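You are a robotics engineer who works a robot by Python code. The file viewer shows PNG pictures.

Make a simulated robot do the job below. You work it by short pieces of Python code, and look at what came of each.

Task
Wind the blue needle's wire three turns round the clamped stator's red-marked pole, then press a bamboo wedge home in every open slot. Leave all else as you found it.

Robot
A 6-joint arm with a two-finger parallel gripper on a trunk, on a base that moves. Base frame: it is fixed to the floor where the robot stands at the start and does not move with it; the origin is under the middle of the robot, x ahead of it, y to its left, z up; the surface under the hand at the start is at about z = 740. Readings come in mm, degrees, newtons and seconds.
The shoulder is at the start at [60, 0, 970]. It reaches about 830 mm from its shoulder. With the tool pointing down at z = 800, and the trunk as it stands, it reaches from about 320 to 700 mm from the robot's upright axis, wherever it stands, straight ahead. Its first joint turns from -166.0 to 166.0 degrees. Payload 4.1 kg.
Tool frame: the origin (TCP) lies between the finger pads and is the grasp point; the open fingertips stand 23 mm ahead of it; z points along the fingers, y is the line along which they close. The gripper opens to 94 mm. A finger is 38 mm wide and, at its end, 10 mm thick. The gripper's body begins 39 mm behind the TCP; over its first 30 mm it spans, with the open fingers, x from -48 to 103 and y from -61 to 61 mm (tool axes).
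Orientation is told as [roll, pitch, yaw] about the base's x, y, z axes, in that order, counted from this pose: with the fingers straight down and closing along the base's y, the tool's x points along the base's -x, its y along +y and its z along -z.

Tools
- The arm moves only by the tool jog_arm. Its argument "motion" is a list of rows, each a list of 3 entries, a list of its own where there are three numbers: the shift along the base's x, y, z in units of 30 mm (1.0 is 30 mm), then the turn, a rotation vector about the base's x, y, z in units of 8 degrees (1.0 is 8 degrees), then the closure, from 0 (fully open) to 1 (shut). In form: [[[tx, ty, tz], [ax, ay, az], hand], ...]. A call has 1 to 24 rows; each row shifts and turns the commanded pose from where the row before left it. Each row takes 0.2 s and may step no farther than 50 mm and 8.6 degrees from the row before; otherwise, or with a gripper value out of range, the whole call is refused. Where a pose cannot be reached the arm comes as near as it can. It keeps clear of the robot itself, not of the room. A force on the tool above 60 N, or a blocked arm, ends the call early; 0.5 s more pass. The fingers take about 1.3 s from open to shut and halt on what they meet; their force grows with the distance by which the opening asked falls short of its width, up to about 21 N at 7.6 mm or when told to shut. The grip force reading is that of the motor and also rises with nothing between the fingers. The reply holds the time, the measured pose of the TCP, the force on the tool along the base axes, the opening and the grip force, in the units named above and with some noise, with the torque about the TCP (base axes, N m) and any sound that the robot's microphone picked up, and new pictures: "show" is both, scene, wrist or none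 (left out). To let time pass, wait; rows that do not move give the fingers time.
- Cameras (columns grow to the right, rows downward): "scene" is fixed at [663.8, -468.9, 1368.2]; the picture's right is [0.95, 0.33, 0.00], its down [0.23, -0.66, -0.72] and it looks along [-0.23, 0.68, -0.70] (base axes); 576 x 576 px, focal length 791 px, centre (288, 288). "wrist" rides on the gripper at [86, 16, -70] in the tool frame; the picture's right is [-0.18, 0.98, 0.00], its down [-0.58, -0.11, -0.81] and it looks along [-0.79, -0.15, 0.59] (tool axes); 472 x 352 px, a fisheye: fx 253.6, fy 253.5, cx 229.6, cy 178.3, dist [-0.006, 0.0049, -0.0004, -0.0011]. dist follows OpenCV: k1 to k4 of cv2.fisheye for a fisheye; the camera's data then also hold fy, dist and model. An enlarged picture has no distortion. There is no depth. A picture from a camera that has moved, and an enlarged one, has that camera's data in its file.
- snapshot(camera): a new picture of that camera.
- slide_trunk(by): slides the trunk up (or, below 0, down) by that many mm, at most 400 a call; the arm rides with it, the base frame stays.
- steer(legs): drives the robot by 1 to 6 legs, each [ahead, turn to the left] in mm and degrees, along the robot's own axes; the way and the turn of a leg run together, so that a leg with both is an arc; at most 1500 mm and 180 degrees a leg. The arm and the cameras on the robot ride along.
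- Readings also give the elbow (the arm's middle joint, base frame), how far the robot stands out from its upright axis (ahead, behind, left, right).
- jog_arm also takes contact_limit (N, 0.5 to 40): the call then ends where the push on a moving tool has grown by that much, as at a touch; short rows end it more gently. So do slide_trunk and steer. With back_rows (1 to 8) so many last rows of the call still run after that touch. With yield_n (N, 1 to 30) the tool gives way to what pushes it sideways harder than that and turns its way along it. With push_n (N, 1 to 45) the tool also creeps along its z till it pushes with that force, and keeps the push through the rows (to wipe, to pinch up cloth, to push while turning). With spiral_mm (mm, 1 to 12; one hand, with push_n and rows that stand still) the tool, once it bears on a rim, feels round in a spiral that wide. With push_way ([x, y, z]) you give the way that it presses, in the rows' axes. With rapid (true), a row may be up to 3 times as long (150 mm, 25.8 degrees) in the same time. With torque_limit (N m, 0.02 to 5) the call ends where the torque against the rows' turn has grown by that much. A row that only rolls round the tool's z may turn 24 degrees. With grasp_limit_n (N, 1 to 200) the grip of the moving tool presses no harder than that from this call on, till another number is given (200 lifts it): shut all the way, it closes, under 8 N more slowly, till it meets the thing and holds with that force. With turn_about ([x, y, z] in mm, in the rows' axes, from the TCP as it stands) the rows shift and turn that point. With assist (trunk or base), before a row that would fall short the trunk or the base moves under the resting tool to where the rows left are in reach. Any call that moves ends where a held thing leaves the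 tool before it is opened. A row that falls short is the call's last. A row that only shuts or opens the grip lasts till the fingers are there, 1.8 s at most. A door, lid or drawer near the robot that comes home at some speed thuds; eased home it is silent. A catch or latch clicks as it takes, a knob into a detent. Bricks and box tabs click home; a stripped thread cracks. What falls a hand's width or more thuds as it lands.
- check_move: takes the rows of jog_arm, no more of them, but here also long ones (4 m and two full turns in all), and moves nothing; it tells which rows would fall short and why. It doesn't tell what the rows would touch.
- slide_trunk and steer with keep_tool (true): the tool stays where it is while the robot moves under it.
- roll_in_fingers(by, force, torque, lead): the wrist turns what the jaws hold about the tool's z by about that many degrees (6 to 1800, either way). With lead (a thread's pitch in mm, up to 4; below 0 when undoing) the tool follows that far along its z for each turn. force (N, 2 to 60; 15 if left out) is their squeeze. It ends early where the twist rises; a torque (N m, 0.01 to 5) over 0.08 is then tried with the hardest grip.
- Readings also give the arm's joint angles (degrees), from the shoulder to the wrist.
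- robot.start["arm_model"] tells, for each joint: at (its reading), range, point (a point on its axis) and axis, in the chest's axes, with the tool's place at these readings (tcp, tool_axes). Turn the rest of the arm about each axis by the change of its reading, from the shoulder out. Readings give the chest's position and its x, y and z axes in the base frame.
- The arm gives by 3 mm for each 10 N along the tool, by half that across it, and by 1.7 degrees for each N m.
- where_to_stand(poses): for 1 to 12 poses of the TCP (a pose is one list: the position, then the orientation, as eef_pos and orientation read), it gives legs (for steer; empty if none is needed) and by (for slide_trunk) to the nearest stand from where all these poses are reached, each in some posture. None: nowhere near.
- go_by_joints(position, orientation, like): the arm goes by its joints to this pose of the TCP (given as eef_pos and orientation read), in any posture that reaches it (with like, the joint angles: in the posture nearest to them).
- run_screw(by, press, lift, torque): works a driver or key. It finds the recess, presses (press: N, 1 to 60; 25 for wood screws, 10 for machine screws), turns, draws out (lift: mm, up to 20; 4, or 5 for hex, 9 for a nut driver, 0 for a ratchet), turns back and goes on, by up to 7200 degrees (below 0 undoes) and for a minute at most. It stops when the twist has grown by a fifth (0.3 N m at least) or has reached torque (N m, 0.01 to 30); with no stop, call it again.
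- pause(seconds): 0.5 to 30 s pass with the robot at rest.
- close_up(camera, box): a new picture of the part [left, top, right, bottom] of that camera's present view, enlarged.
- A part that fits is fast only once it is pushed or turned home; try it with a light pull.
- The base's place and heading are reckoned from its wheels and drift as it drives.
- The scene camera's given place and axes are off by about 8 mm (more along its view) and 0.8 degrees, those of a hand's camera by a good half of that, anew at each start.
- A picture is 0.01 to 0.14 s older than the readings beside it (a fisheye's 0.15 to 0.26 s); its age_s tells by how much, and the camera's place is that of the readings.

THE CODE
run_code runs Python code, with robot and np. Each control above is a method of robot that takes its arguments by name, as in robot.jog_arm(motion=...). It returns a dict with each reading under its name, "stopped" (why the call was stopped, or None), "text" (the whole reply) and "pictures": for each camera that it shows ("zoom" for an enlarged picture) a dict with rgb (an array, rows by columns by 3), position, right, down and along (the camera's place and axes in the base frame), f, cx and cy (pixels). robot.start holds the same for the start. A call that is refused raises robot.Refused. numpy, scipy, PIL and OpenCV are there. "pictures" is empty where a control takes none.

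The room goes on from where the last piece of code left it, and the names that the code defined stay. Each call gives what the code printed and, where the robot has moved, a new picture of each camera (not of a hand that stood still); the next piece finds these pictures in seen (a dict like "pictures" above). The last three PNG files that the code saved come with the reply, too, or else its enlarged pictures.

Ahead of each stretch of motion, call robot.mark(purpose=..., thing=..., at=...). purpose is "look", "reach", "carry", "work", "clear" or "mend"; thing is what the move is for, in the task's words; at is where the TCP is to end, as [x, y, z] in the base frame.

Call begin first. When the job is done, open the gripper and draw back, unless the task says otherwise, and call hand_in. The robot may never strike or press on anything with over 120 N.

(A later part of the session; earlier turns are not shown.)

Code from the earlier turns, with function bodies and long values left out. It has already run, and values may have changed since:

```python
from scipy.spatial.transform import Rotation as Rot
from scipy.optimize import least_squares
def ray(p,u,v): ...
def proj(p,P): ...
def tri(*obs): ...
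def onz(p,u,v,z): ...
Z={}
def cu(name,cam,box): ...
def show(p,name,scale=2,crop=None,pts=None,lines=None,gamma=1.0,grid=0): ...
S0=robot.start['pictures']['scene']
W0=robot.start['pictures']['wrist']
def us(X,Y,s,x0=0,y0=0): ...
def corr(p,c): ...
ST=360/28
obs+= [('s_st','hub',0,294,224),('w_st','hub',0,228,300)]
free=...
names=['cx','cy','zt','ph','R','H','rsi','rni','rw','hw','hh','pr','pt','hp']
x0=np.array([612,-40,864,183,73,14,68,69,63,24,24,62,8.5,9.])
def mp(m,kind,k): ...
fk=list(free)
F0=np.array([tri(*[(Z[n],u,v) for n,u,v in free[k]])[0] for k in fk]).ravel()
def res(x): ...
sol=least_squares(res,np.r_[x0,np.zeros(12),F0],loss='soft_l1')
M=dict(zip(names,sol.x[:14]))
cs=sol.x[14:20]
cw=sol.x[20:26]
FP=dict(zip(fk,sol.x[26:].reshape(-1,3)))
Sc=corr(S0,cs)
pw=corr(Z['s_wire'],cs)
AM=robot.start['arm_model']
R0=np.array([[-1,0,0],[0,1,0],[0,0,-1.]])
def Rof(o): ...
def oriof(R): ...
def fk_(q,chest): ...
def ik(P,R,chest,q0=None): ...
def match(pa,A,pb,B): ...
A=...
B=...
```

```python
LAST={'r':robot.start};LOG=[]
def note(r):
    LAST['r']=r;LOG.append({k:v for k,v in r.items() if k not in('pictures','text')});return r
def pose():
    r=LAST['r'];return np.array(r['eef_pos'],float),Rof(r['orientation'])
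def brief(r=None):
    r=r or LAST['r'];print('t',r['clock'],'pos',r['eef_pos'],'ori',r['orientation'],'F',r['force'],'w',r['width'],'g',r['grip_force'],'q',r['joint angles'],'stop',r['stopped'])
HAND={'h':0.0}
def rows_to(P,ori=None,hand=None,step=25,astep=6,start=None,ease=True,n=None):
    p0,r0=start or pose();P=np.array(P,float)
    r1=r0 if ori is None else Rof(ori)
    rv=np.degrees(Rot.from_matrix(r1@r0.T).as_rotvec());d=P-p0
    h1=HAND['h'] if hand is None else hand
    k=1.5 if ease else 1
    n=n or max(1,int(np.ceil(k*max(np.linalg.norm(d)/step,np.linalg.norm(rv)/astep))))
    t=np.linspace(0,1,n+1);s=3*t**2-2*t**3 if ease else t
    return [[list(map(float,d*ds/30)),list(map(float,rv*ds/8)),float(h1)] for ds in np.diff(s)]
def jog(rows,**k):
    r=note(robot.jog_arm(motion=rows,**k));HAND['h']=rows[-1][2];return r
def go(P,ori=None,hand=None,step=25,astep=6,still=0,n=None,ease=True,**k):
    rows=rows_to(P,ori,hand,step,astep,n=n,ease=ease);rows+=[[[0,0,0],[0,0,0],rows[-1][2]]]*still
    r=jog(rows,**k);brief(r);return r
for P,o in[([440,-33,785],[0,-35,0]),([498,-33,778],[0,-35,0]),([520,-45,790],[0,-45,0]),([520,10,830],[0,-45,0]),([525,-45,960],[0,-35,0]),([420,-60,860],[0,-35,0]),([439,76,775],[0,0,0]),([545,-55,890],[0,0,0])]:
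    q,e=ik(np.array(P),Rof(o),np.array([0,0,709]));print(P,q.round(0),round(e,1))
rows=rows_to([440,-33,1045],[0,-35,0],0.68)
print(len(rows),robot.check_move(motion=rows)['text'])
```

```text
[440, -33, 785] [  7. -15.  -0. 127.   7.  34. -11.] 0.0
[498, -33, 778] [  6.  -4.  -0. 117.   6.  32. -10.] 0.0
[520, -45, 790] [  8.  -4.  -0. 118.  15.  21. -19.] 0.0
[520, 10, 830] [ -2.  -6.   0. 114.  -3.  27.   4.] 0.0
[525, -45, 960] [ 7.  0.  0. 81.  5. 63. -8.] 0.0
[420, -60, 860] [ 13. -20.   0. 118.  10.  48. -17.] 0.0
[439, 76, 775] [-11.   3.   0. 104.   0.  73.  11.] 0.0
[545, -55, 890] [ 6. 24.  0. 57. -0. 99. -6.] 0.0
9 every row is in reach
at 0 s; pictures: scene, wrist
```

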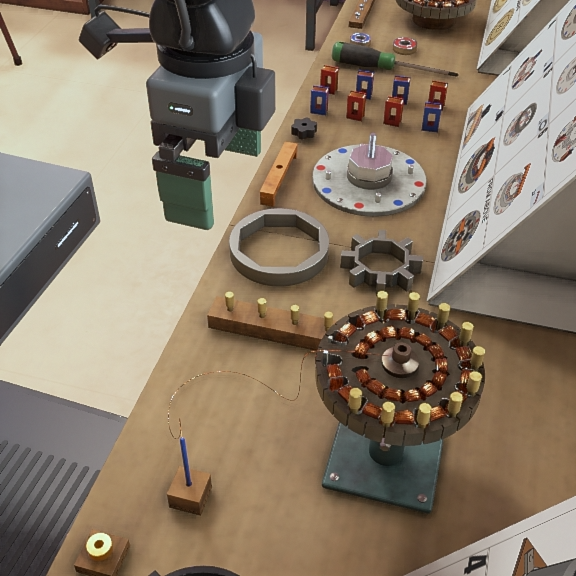

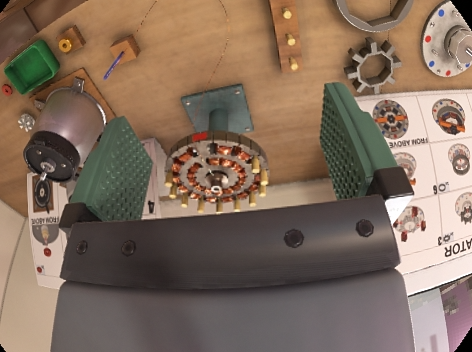

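```python
def cu(name,cam,box):
    r=robot.close_up(camera=cam,box=[int(round(b)) for b in box]);p=r['pictures']['zoom'];Z[name]=p
    p['eef']=np.array(LAST['r']['eef_pos']);p['ori']=np.array(LAST['r']['orientation']);p['width']=LAST['r']['width']
    return p
def snap(name,cam):
    p=robot.snapshot(camera=cam)['pictures'][cam];Z[name]=p
    p['eef']=np.array(LAST['r']['eef_pos']);p['ori']=np.array(LAST['r']['orientation']);p['width']=LAST['r']['width']
    return p
for n in Z: Z[n]['eef']=np.array(robot.start['eef_pos']);Z[n]['ori']=np.array(robot.start['orientation']);Z[n]['width']=93.9
cu('s_f0','scene',[135,140,231,236]);cu('w_fl0','wrist',[55,105,185,235]);cu('w_fr0','wrist',[300,70,430,200]);cu('s_rack0','scene',[215,275,345,345])
def around(cam,P,size,name):
    base=snap('tmp',cam);c=proj(corr(base,cs if cam=='scene' else CW(base)),P)[0]
    h,w=base['rgb'].shape[:2]
    x=np.clip(c[0]-size/2,0,w-size);y=np.clip(c[1]-size/2,0,h-size)
    return cu(name,cam,[x,y,x+size,y+size])
cwt=np.r_[R0.T@cw[:3],R0.T@cw[3:]]   # wrist correction in tool axes
def CW(p):
    R=Rof(p['ori']);return np.r_[R@cwt[:3],R@cwt[3:]]
def C(p):
    p=Z[p] if isinstance(p,str) else p
    return corr(p,cs if np.linalg.norm(p['position']-S0['position'])<1 else CW(p))
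robot.mark(purpose='reach',thing="the blue needle's wire",at=[498,-33,778])
go([440,-33,1035],[0,-35,0],0.68)
r=note(robot.slide_trunk(by=-150));brief()
snap('w1','wrist');snap('s1','scene')
around('wrist',np.array([545,-42,868]),110,'w1_pole');around('scene',pose()[0],96,'s_f1')
show(Z['w1'],'a',2);show(Z['w1_pole'],'b',2);show(Z['s1'],'c',1.6)
```

```text
t 2.2 pos [438.2, -32.7, 1033.5] ori [-0.2, -35.0, 0.2] F [0.1, 0.5, -0.6] w 30.2 g 0.0 q [6.7, -14.5, 0.0, 128.1, 7.0, 31.8, -11.6] stop None
t 4.7 pos [439.3, -32.2, 885.6] ori [-0.2, -34.9, 0.2] F [-0.3, -0.2, 0.2] w 30.2 g 0.1 q [6.7, -14.6, 0.0, 128.0, 7.0, 32.0, -11.6] stop None
at 5 s; pictures: scene, wrist, a.png, b.png, c.png
```

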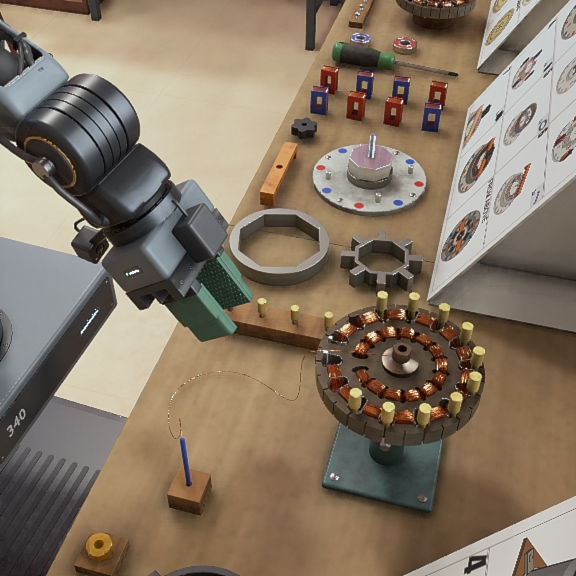

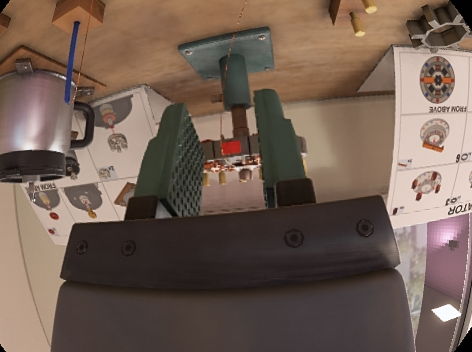

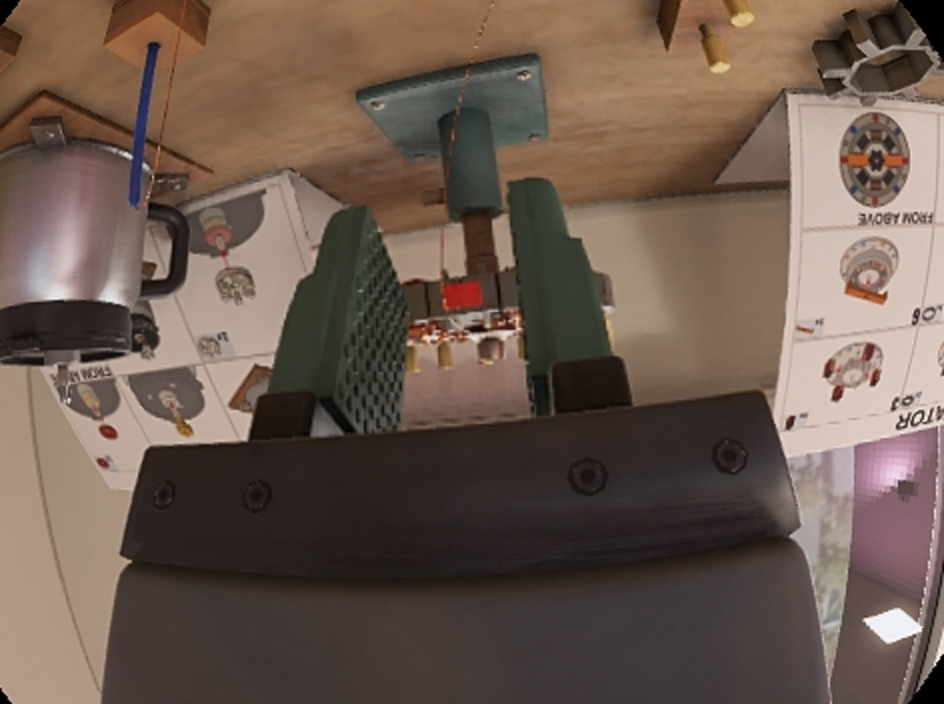

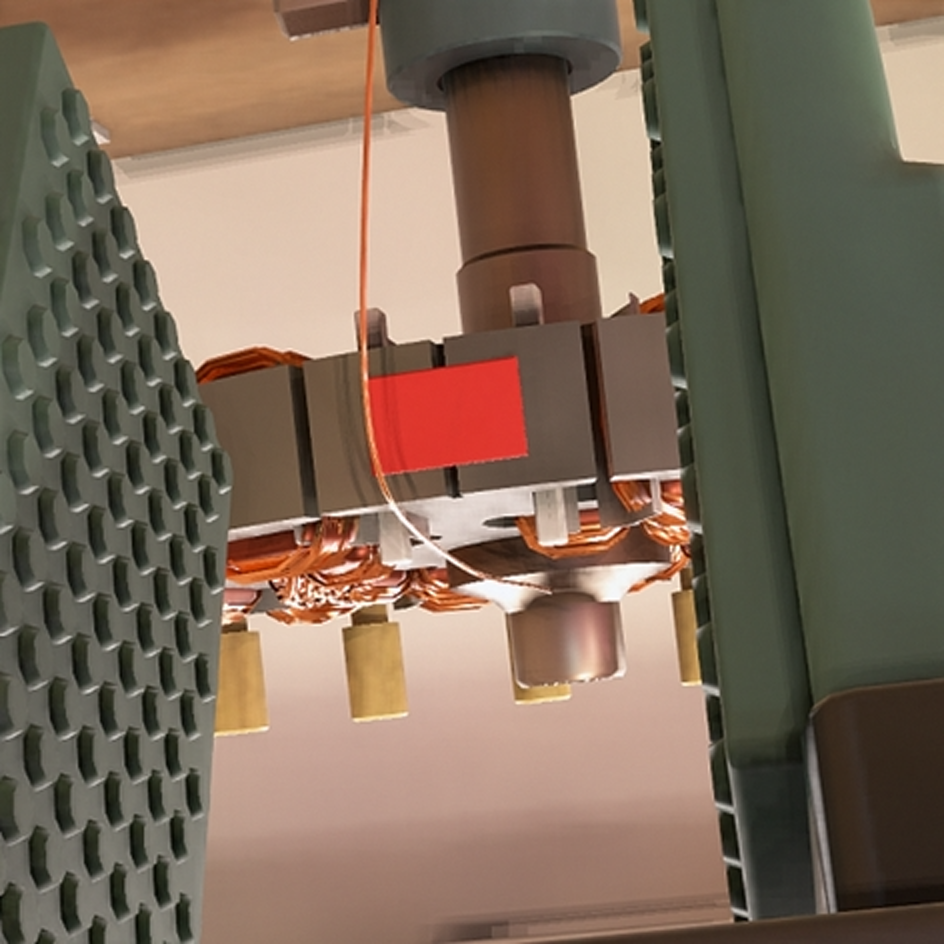

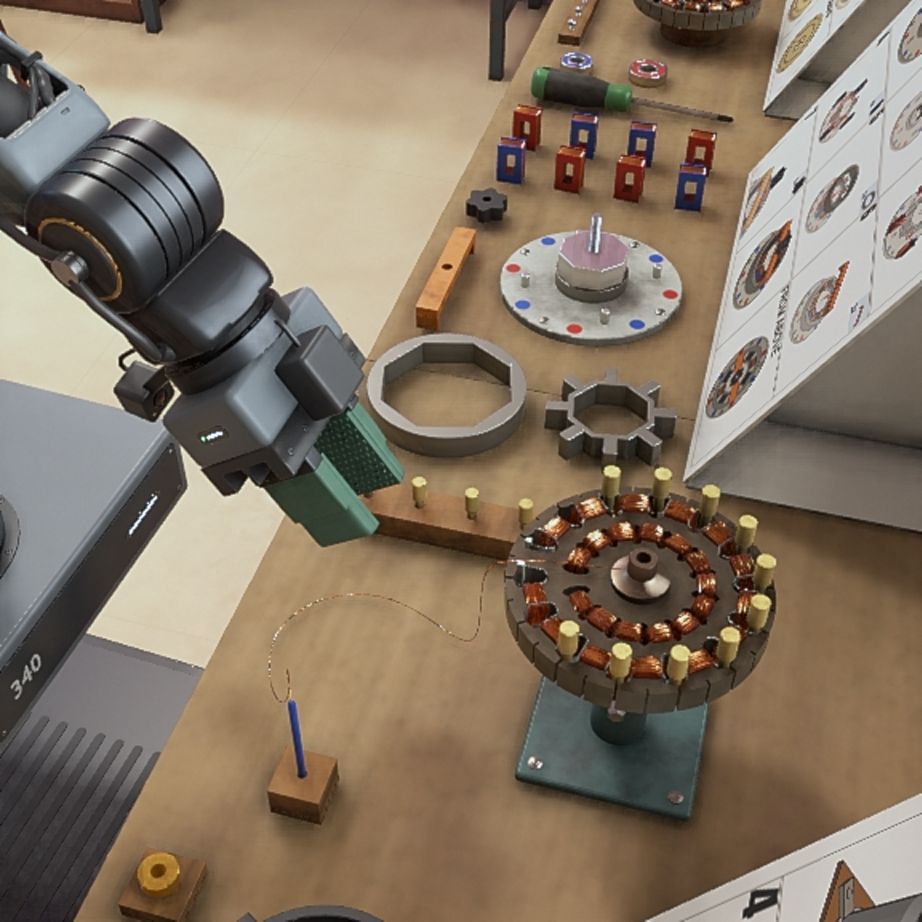

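```python
cu('w1_plate','wrist',[170,15,290,135]);cu('w1_nd','wrist',[20,0,140,120])
r=note(robot.slide_trunk(by=-88));brief()
snap('w2','wrist');snap('s2','scene')
cu('w2_mid','wrist',[160,70,310,220]);around('scene',pose()[0],96,'s_f2')
show(Z['w1_plate'],'a',2);show(Z['w2_mid'],'b',2);show(Z['s_f2'],'c',1.6)
```

```text
t 6.3 pos [439.4, -33.0, 797.9] ori [-0.2, -34.9, 0.2] F [-1.0, -0.3, 0.7] w 30.2 g 0.1 q [6.6, -14.6, 0.0, 128.0, 6.9, 32.0, -11.5] stop None
at 6 s; pictures: scene, wrist, a.png, b.png, c.png
```

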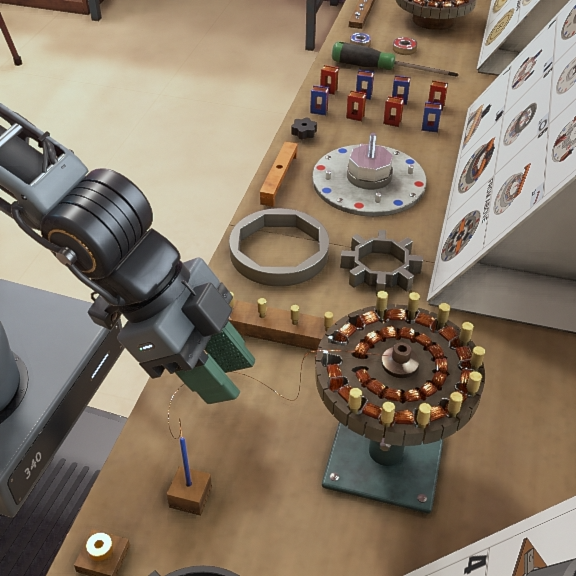

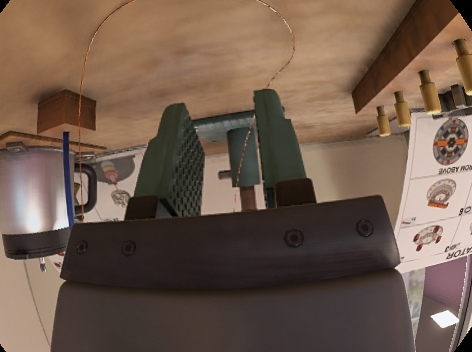

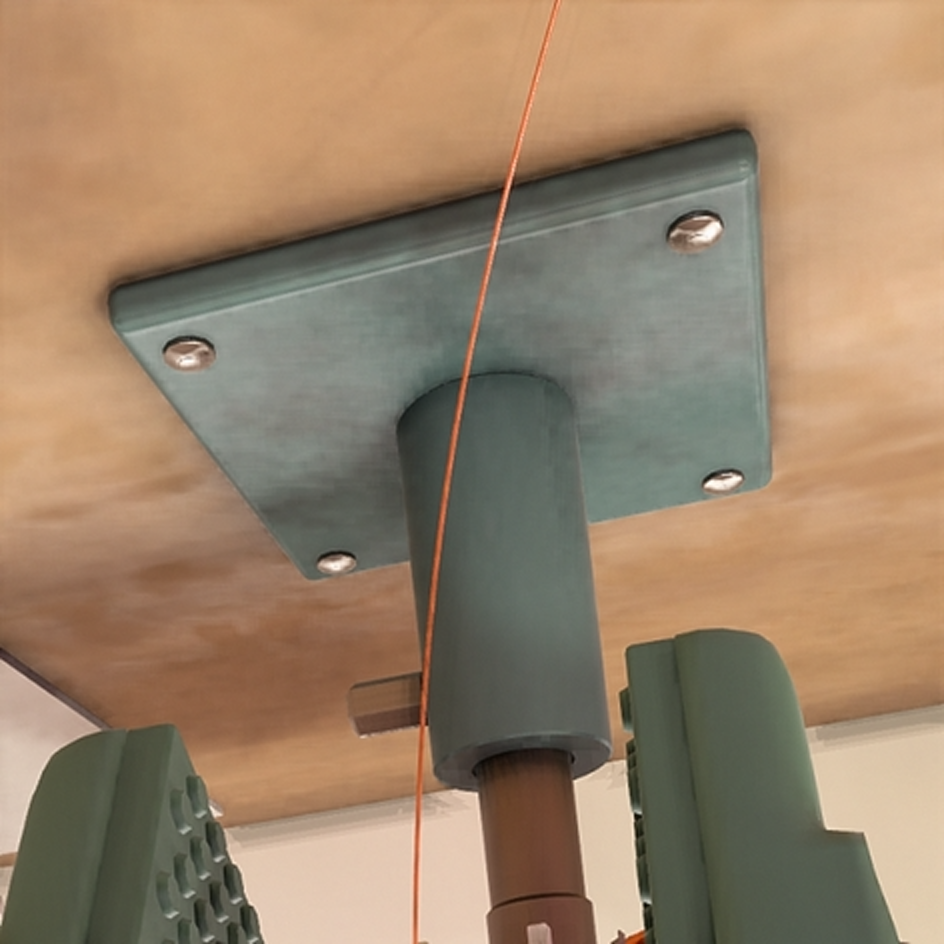

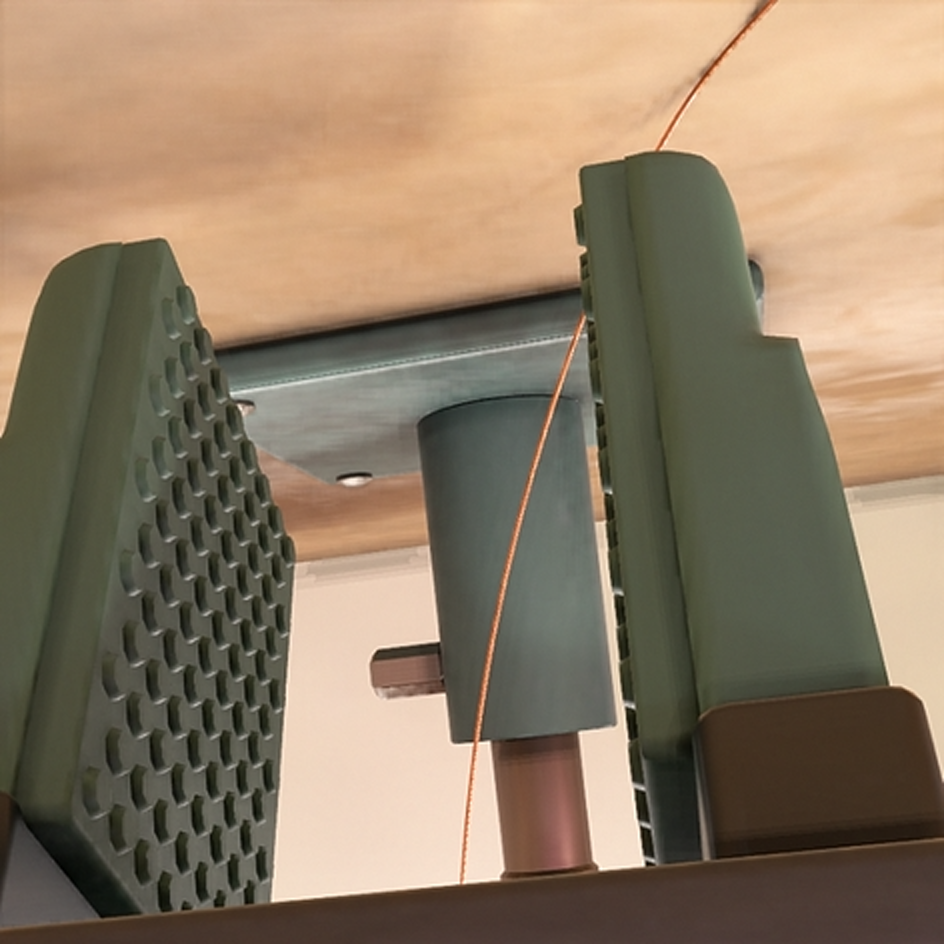

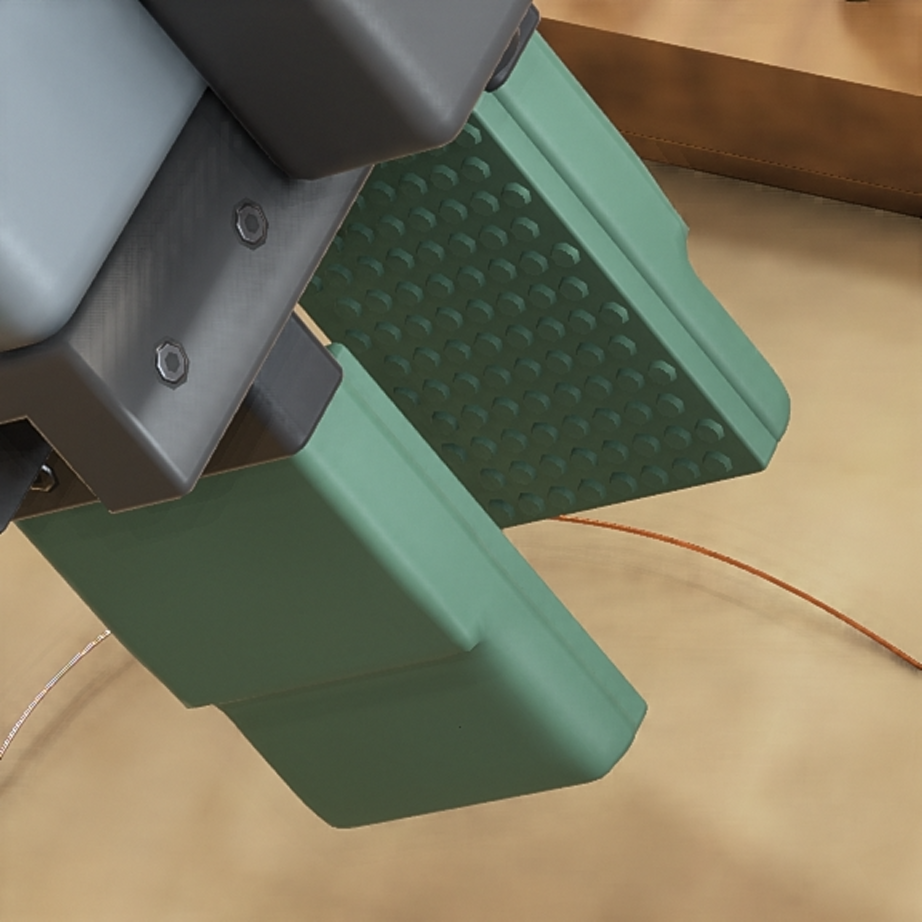

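```python
cu('s_plate','scene',[315,420,445,550])
a=np.hstack([Z['s_f0']['rgb'],Z['s_f1']['rgb']]);show(a,'a',1.3)
show(Z['s_plate'],'b',1.6);show(Z['w1_nd'],'c',2)
```

```text
at 6 s; pictures: a.png, b.png, c.png
```

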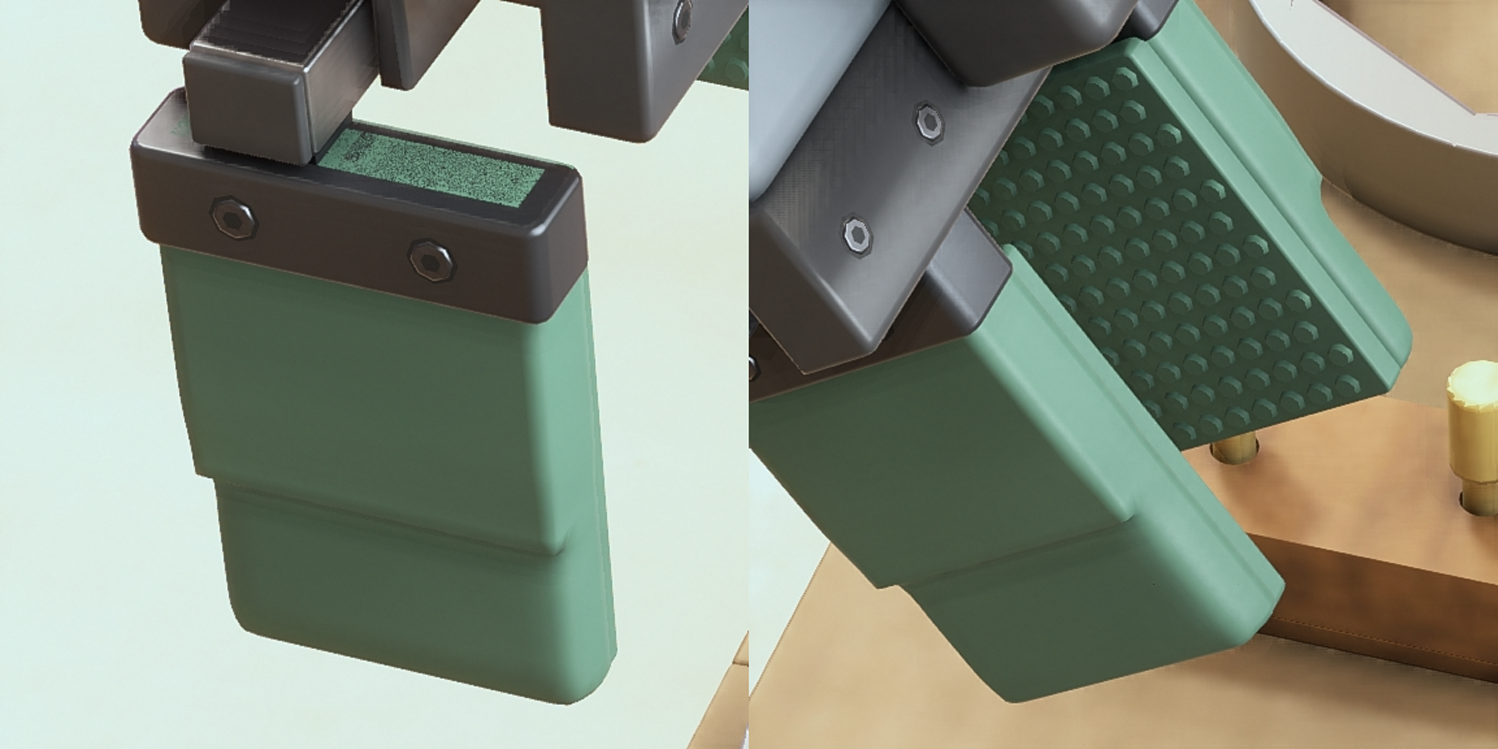

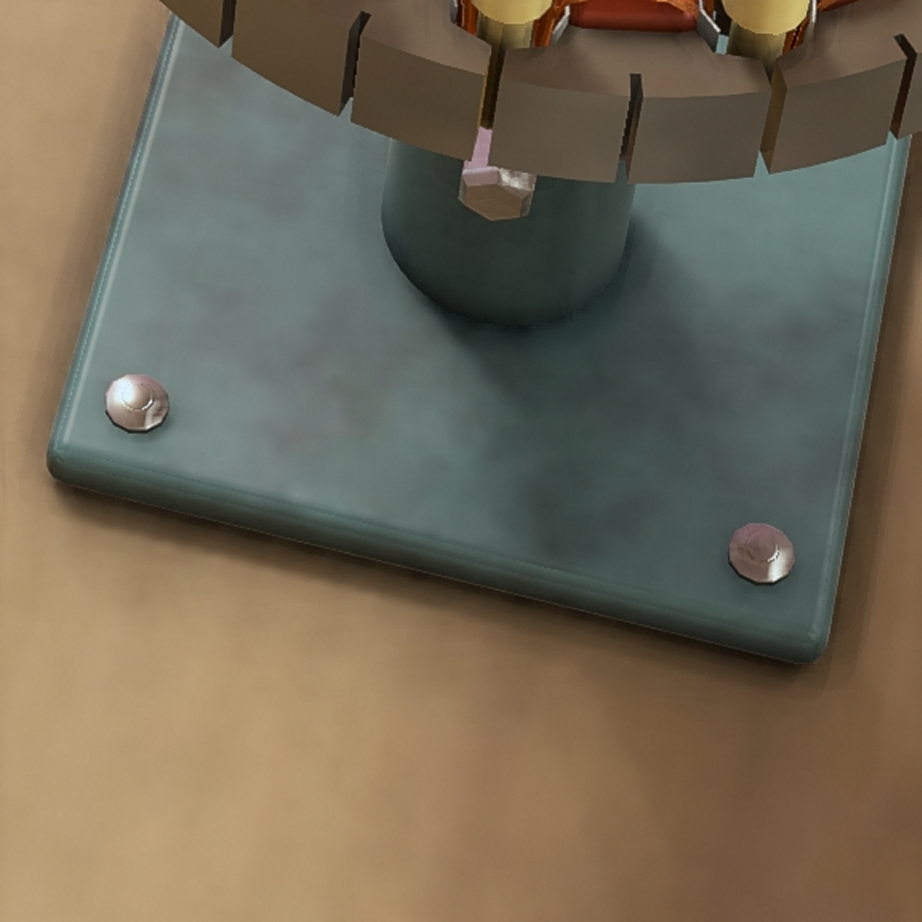

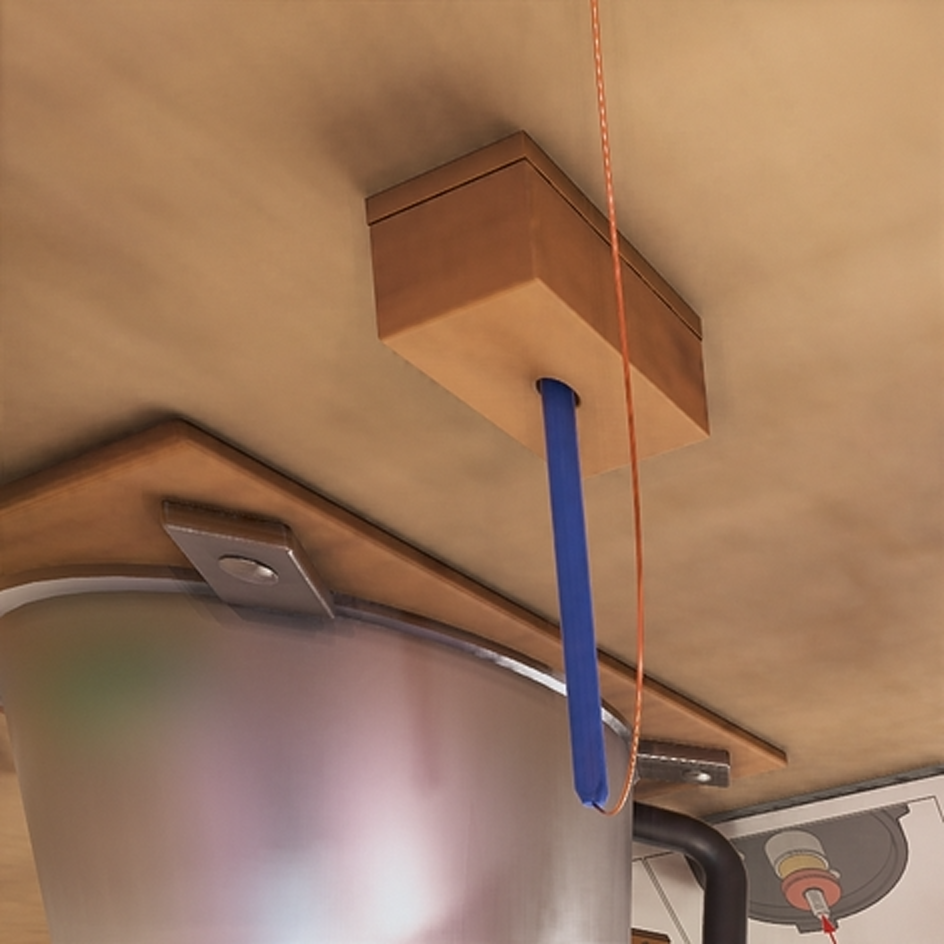

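```python
for kind,k,X,Y in [('ot',1,311,521),('ob',1,296,364),('ot',0,452,498),('ob',0,438,342),('ot',-1,601,483),('ob',-1,588,321),('post',1,397,563),('post',-1,553,543),('hub',0,569,682)]: obs.append(('w1_pole',kind,k)+us(X,Y,2))
def addf(k,n,X,Y,s): free.setdefault(k,[]).append((n,)+us(X,Y,s))
for a in [('p1','w1_plate',189,354,2),('p2','w1_plate',696,232,2),('p3','w1_plate',723,482,2),('p4','w1_plate',336,564,2),('p1','w_hang',327,534,2),('p2','w_hang',679,455,2),('p3','w_hang',750,727,2),('p4','w2_mid',353,480,2),('p1','s_plate',137,402,1.6),('p4','s_plate',761,553,1.6),
 ('b1','w1_nd',380,340,2),('b4','w1_nd',536,279,2),('b3','w1_nd',709,435,2),('nhole','w1_nd',558,394,2),('ntop','w1_nd',592,805,2)]: addf(*a)
# finger pad corners: picture, sx, sy, u, v
fobs=[('s_f2',-1,1)+us(765,470,1.6),('s_f2',-1,-1)+us(647,706,1.6),('s_f1',-1,1)+us(1388-748.8,393,1.3),('s_f1',-1,-1)+us(1285-748.8,583,1.3),('s_f0',-1,-1)+us(616,655,1.3),
      ('w2_mid',1,-1)+us(164,239,2),('w2_mid',1,1)+us(582,167,2),('w2_mid',-1,-1)+us(294,562,2)]
def bundle(verbose=True):
    global M,cs,cwt,FP,PN,FG
    fk=list(free);used=sorted(set(o[0] for o in obs)|set(o[0] for k in fk for o in free[k])|set(o[0] for o in fobs))
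    keys=sorted(set(tuple(Z[n]['eef']) for n in used));ki={k:i for i,k in enumerate(keys)}
    F0=np.array([FP[k] if k in FP else tri(*[(C(n),u,v) for n,u,v in free[k]])[0] for k in fk]).ravel()
    nm=len(names);nF=len(F0)
    def res(x,lab=None):
        m=dict(zip(names,x[:nm]));cs_=x[nm:nm+6];cw_=x[nm+6:nm+12];fg=x[nm+12:nm+15];F=x[nm+15:nm+15+nF].reshape(-1,3);pn=x[nm+15+nF:].reshape(-1,6);r=[]
        Cc={};T={}
        for n in used:
            p=Z[n];e=pn[ki[tuple(p['eef'])]];R=Rof(p['ori']);dR=Rot.from_rotvec(np.radians(e[3:])).as_matrix()
            T[n]=(p['eef']+e[:3],dR@R)
            if n[0]=='s':Cc[n]=corr(p,cs_)
            else:
                q=corr(p,np.r_[R@cw_[:3],R@cw_[3:]]);off=q['position']-p['eef']
                Cc[n]=corr(q,np.r_[e[:3]+dR@off-off,e[3:]])
        def er(n,P,u,v,s=0.2,l=None):
            d=np.linalg.norm(P-Cc[n]['position']);o=(proj(Cc[n],P)[0]-[u,v])*d/Cc[n]['f']/s
            if lab is not None and np.abs(o).max()>2.5: print(n,l,o*s)
            return list(o)
        for n,kind,k,u,v in obs: r+=er(n,mp(m,kind,k),u,v,l=(kind,k))
        for k,P in zip(fk,F):
            for n,u,v in free[k]: r+=er(n,P,u,v,l=k)
        for n,sx,sy,u,v in fobs: r+=er(n,T[n][0]+T[n][1]@[sx*fg[0],sy*(Z[n]['width']/2+fg[1]),fg[2]],u,v,0.3,l='finger')
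        r+=list(cs_/[6,6,6,.5,.5,.5])+list(cw_/[2.5,2.5,2.5,.3,.3,.3])+list((fg-[18.5,0.5,23])/[.7,.6,.5])+list((pn/[.4,.4,.4,.12,.12,.12]).ravel())
        return np.array(r)
    x=np.r_[[M[k] for k in names],cs,cwt,[18.5,.5,23],F0,np.zeros(6*len(keys))]
    s=least_squares(res,x,loss='soft_l1');x=s.x;res(x,1)
    M=dict(zip(names,map(float,x[:nm])));cs=x[nm:nm+6];cwt=x[nm+6:nm+12];FG=x[nm+12:nm+15];FP=dict(zip(fk,x[nm+15:nm+15+nF].reshape(-1,3)));PN=dict(zip(keys,x[nm+15+nF:].reshape(-1,6)))
    print({k:round(v,2) for k,v in M.items()});print(cs,cwt,FG,np.sqrt(np.mean(s.fun**2)))
    if verbose:
        for k in fk:print(k,FP[k])
        for k in PN:print(np.array(k),PN[k])
bundle()
for o in match(C('s_hang'),A,C('w_hang'),B):print(o)
```

```text
w_pole2 ('ob', 2) [ 0.23 -0.52]
s_front ('ot', 5) [-0.96  0.92]
s_front ('ob', 7) [-0.55  0.35]
s_front ('ot', 9) [0.81 0.01]
s_st ('wt', 9) [ 0.3  -0.61]
s_st ('wt', 15) [ 0.16 -0.63]
w_st ('wt', 15) [-0.51  0.39]
s_st ('hub', 0) [0.12 0.89]
w1_nd ntop [ 0.26 -0.72]
w_nd b3 [-0.04 -1.01]
s_f0 finger [0.7  1.24]
{'cx': 608.17, 'cy': -38.15, 'zt': 873.82, 'ph': 183.74, 'R': 68.85, 'H': 15.91, 'rsi': 65.08, 'rni': 66.09, 'rw': 61.32, 'hw': 19.89, 'hh': 18.94, 'pr': 60.72, 'pt': 8.35, 'hp': 5.22}
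[-6.13  1.57  4.56 -0.03 -0.43  0.34] [-3.45 -0.37 -1.37 -0.39 -0.12 -0.15] [18.92  0.72 22.89] 1.1439857953719836
ntop [ 454.1  -138.12  830.09]
nhole [ 454.66 -138.69  762.1 ]
b1 [ 440.85 -154.4   761.88]
b2 [ 470.29 -152.49  761.92]
b3 [ 468.21 -122.8   761.75]
b4 [ 438.98 -125.01  761.81]
w2 [442.08  76.73 782.12]
w3 [478.19  78.83 782.49]
w4 [514.04  81.22 782.56]
anchor [597.9  -38.69 881.18]
p1 [571.05 -80.8  748.94]
p2 [565.71  -0.78 748.97]
p3 [645.04   4.35 749.29]
p4 [651.1  -75.72 749.4 ]
[ 430.7    9.3 1000.4] [ 0.33 -0.19 -0.13 -0.04  0.04  0.02]
[439.3 -32.2 885.6] [-0.4  -0.14  0.22  0.01 -0.13 -0.11]
[439.4 -33.  797.9] [ 0.05  0.46 -0.09  0.02  0.05  0.09]
[array([561.46, -44.85, 879.51])]
[array([551.44, -46.18, 877.61])]
[array([541.4 , -47.78, 875.03])]
[array([535.97, -48.46, 872.5 ])]
[array([531.91, -48.81, 868.21])]
[array([528.95, -48.15, 861.71])]
[array([526.99, -47.18, 853.49])]
[array([525.79, -45.58, 842.54])]
[array([524.76, -43.38, 828.44])]
[array([523.17, -39.54, 811.84])]
[array([521.28, -35.4 , 796.66])]
[array([518.28, -30.16, 781.74])]
[array([513.89, -23.73, 767.66])]
[array([508.44, -17.09, 756.01])]
[array([499.95,  -9.53, 745.54])]
[array([489.03,  -3.01, 740.79])]
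[]
at 6 s; pictures: none, as the robot has not moved
```

```python
robot.mark(purpose='reach',thing="the blue needle's wire",at=[498,-28,779])
go([498,-28,779],[0,-35,0],0.68,step=15)
r=jog([[[0,0,0],[0,0,0],1.0]]);brief()
def look(tag,wsize=130,ssize=110,sc=None):
    P,R=pose();tip=P+R@[-10,0,20]
    around('wrist',P+R@[10,0,23],wsize,'w_'+tag);around('scene',np.array([530,-45,850]) if sc is None else sc,ssize,'s_'+tag)
    show(Z['w_'+tag],'a',1.8,gamma=.8);show(Z['s_'+tag],'b',1.6,gamma=.8)
look('g1')
```

```text
t 8.1 pos [498.3, -27.1, 776.4] ori [-0.2, -34.9, 0.1] F [0.8, -0.6, -0.2] w 30.2 g 0.0 q [4.6, -2.6, 0.0, 120.0, 5.3, 27.8, -8.6] stop None
t 9.0 pos [498.1, -26.8, 779.1] ori [0.0, -35.3, 0.0] F [-0.7, 1.7, 0.9] w 0.1 g 16.0 q [4.7, -2.8, 0.0, 120.3, 5.9, 27.4, -9.0] stop None
at 9 s; pictures: scene, wrist, a.png, b.png
```

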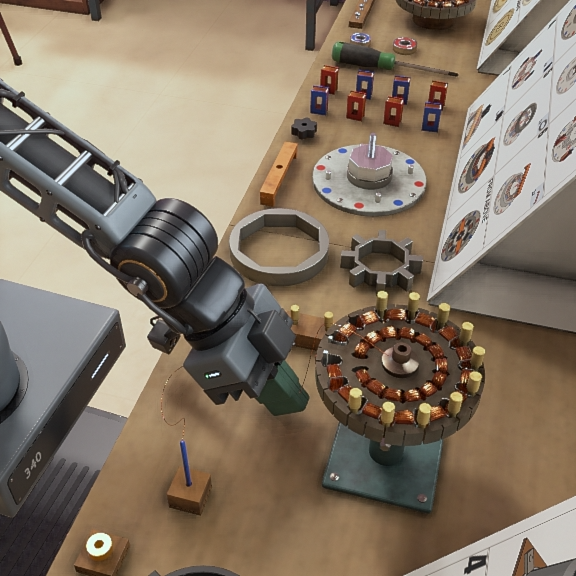

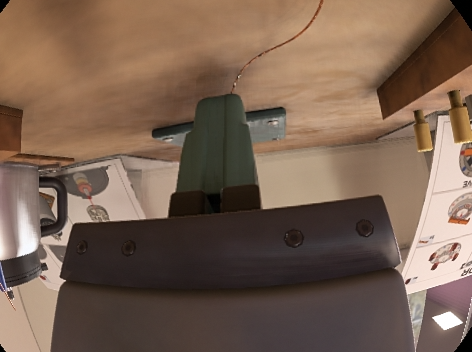

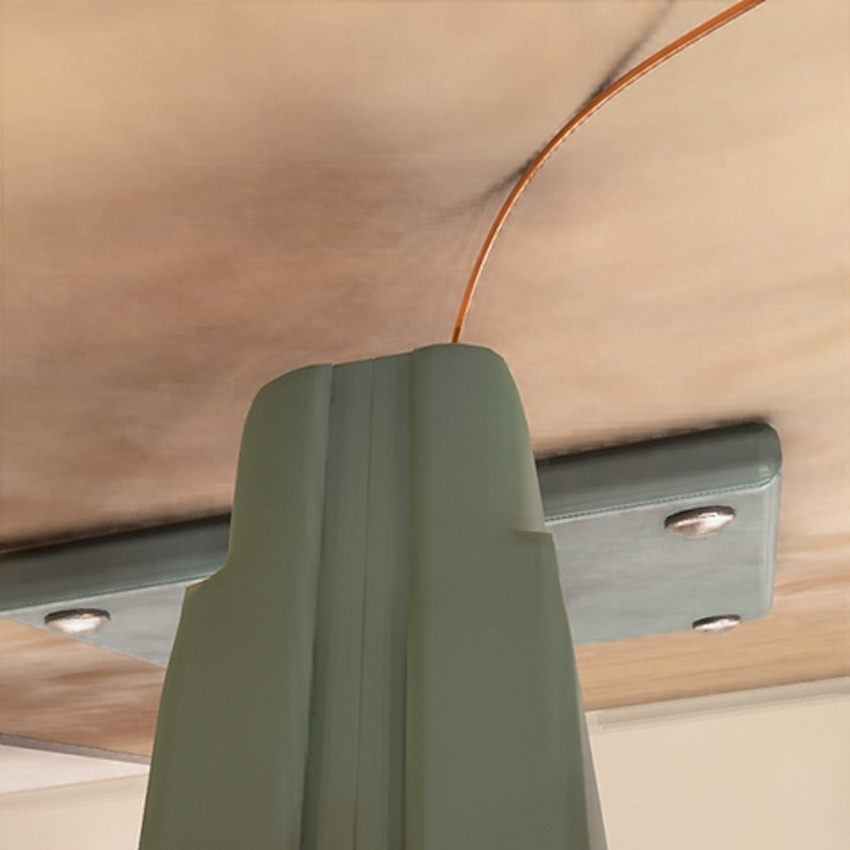

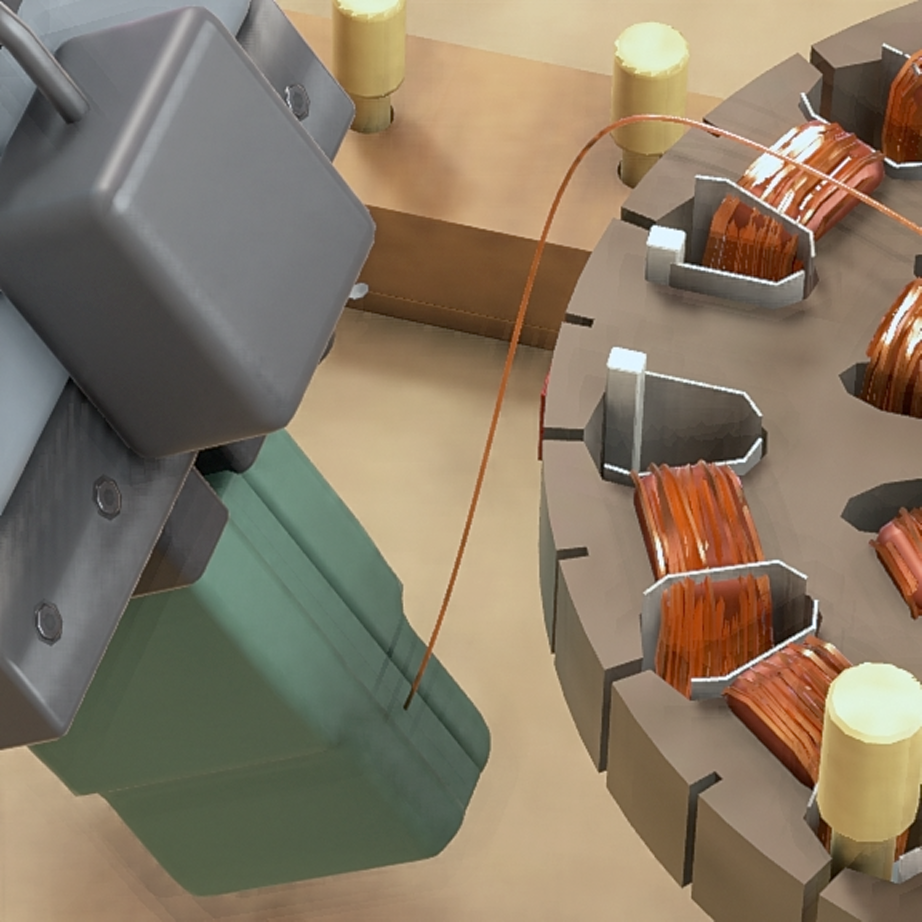

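```python
r=note(robot.pause(seconds=1.0));brief()
look('g1b')
cu('s_all','scene',[150,310,370,530]);show(Z['s_all'],'c',1.6)
```

```text
t 10.5 pos [498.1, -26.8, 779.0] ori [0.0, -35.3, 0.0] F [0.3, 0.1, 0.0] w 0.1 g 15.8 q [4.7, -2.8, 0.0, 120.3, 5.9, 27.4, -9.0] stop None
at 10 s; pictures: scene, wrist, a.png, b.png, c.png
```

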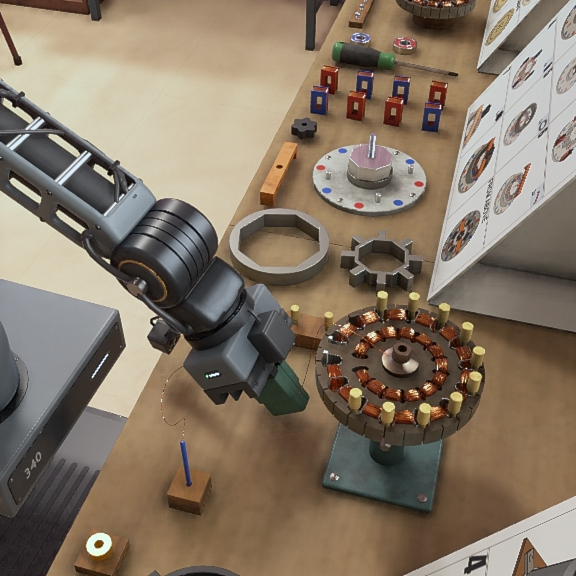

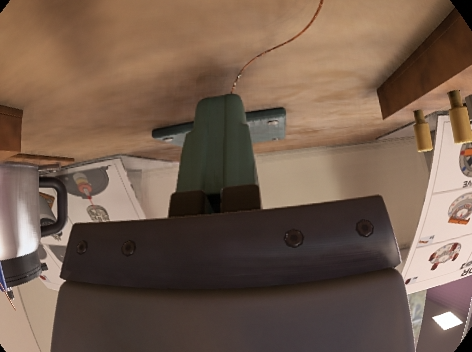

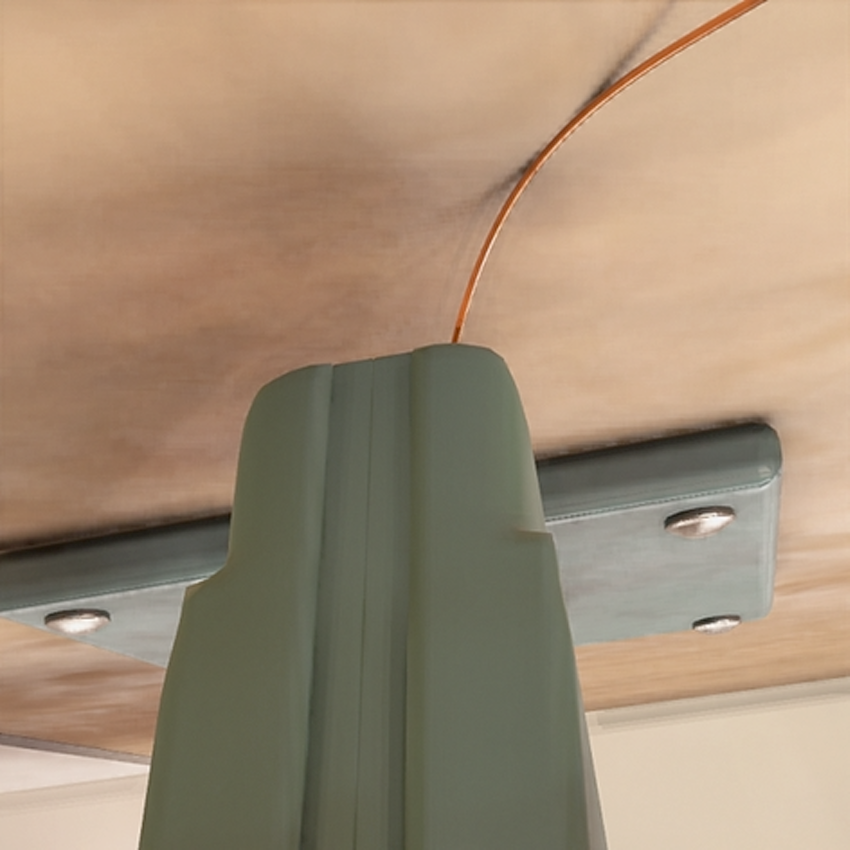

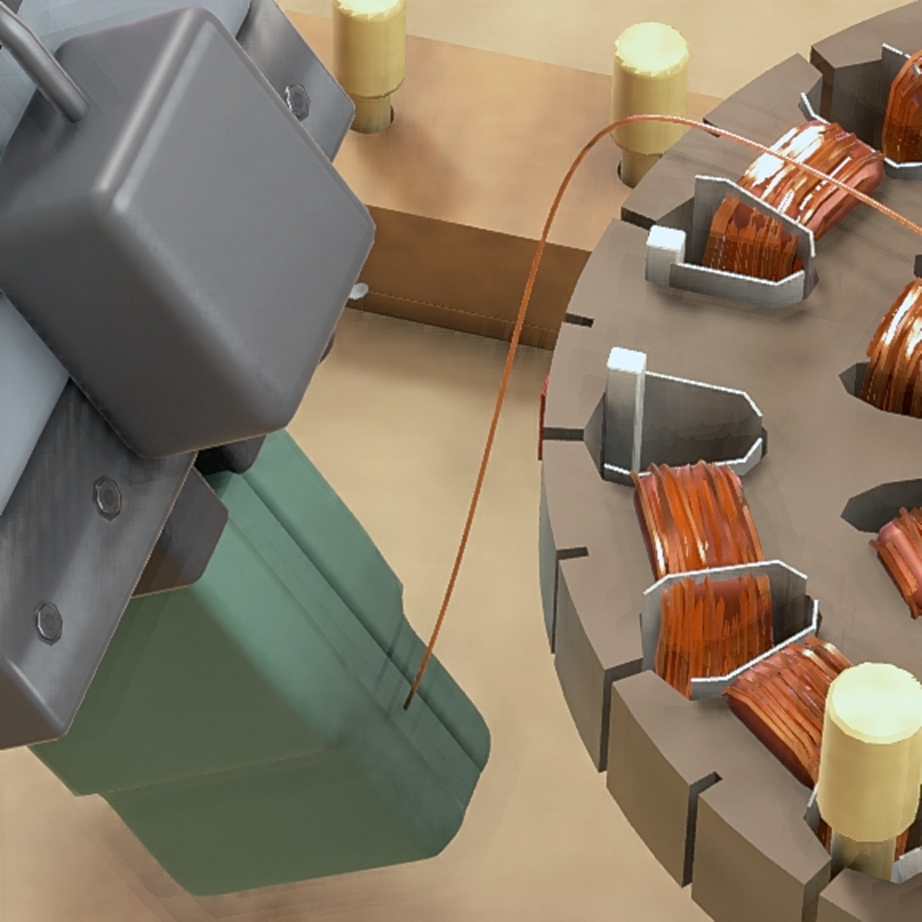

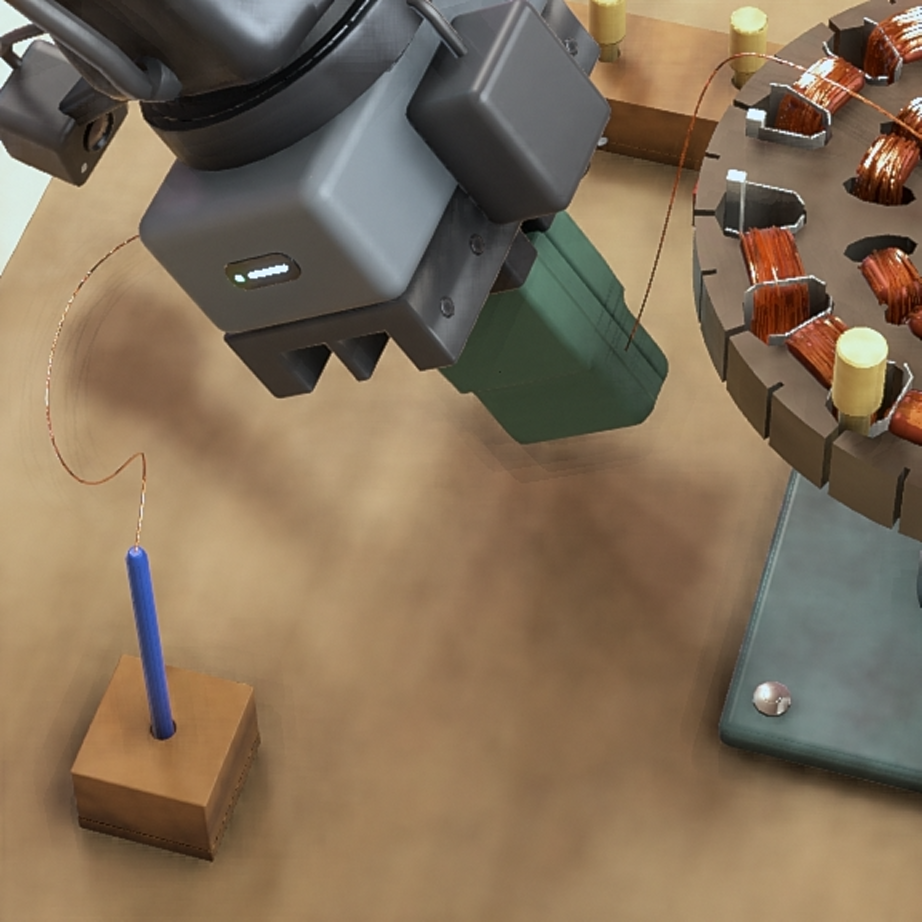

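```python
def ontool(p,u,v,axis,val):
    q=C(p);o,d=ray(q,u,v);R=Rof(q['ori']);o=R.T@(o-q['eef']);d=R.T@d
    return o+d*(val-o[axis])/d[axis]
print('exit',ontool('s_g1b',*us(407,708,1.6),1,0))
print('corner',ontool('s_g1b',*us(478,782,1.6),1,0))
for X,Y in[(455,368),(275,396),(315,393),(362,380)]:print('rail',ontool('s_all',*us(X,Y,1.6),2,-39))
for X,Y in[(120,553),(800,528),(146,450),(765,393)]:print('railw',ontool('w1',*us(X,Y,2),0,22))
for X,Y in[(500,222),(570,195),(610,118)]:print('module',ontool('s_all',*us(X,Y,1.6),0,-48))
pts=[onz(C('s_g1b'),*us(X,Y,1.6),z) for X,Y,z in[(920,230,888),(700,123,893),(620,122,890)]];print(pts)
```

```text
exit [-19.39   0.     8.77]
corner [-20.82   0.    21.68]
rail [-26.54 -48.57 -39.  ]
rail [ 25.96 -46.97 -39.  ]
rail [ 13.34 -48.34 -39.  ]
rail [  0.37 -47.   -39.  ]
railw [ 22.   -50.59 -57.32]
railw [ 22.    47.4  -58.05]
railw [ 22.   -50.52 -38.35]
railw [ 22.    48.19 -38.33]
module [-48.   -32.95 -61.61]
module [-48.   -12.37 -48.02]
module [-48.    11.62 -46.96]
[array([572.25, -32.08, 888.  ]), array([548.76, -30.14, 893.  ]), array([540.54, -29.96, 890.  ])]
at 10 s; pictures: none, as the robot has not moved
```

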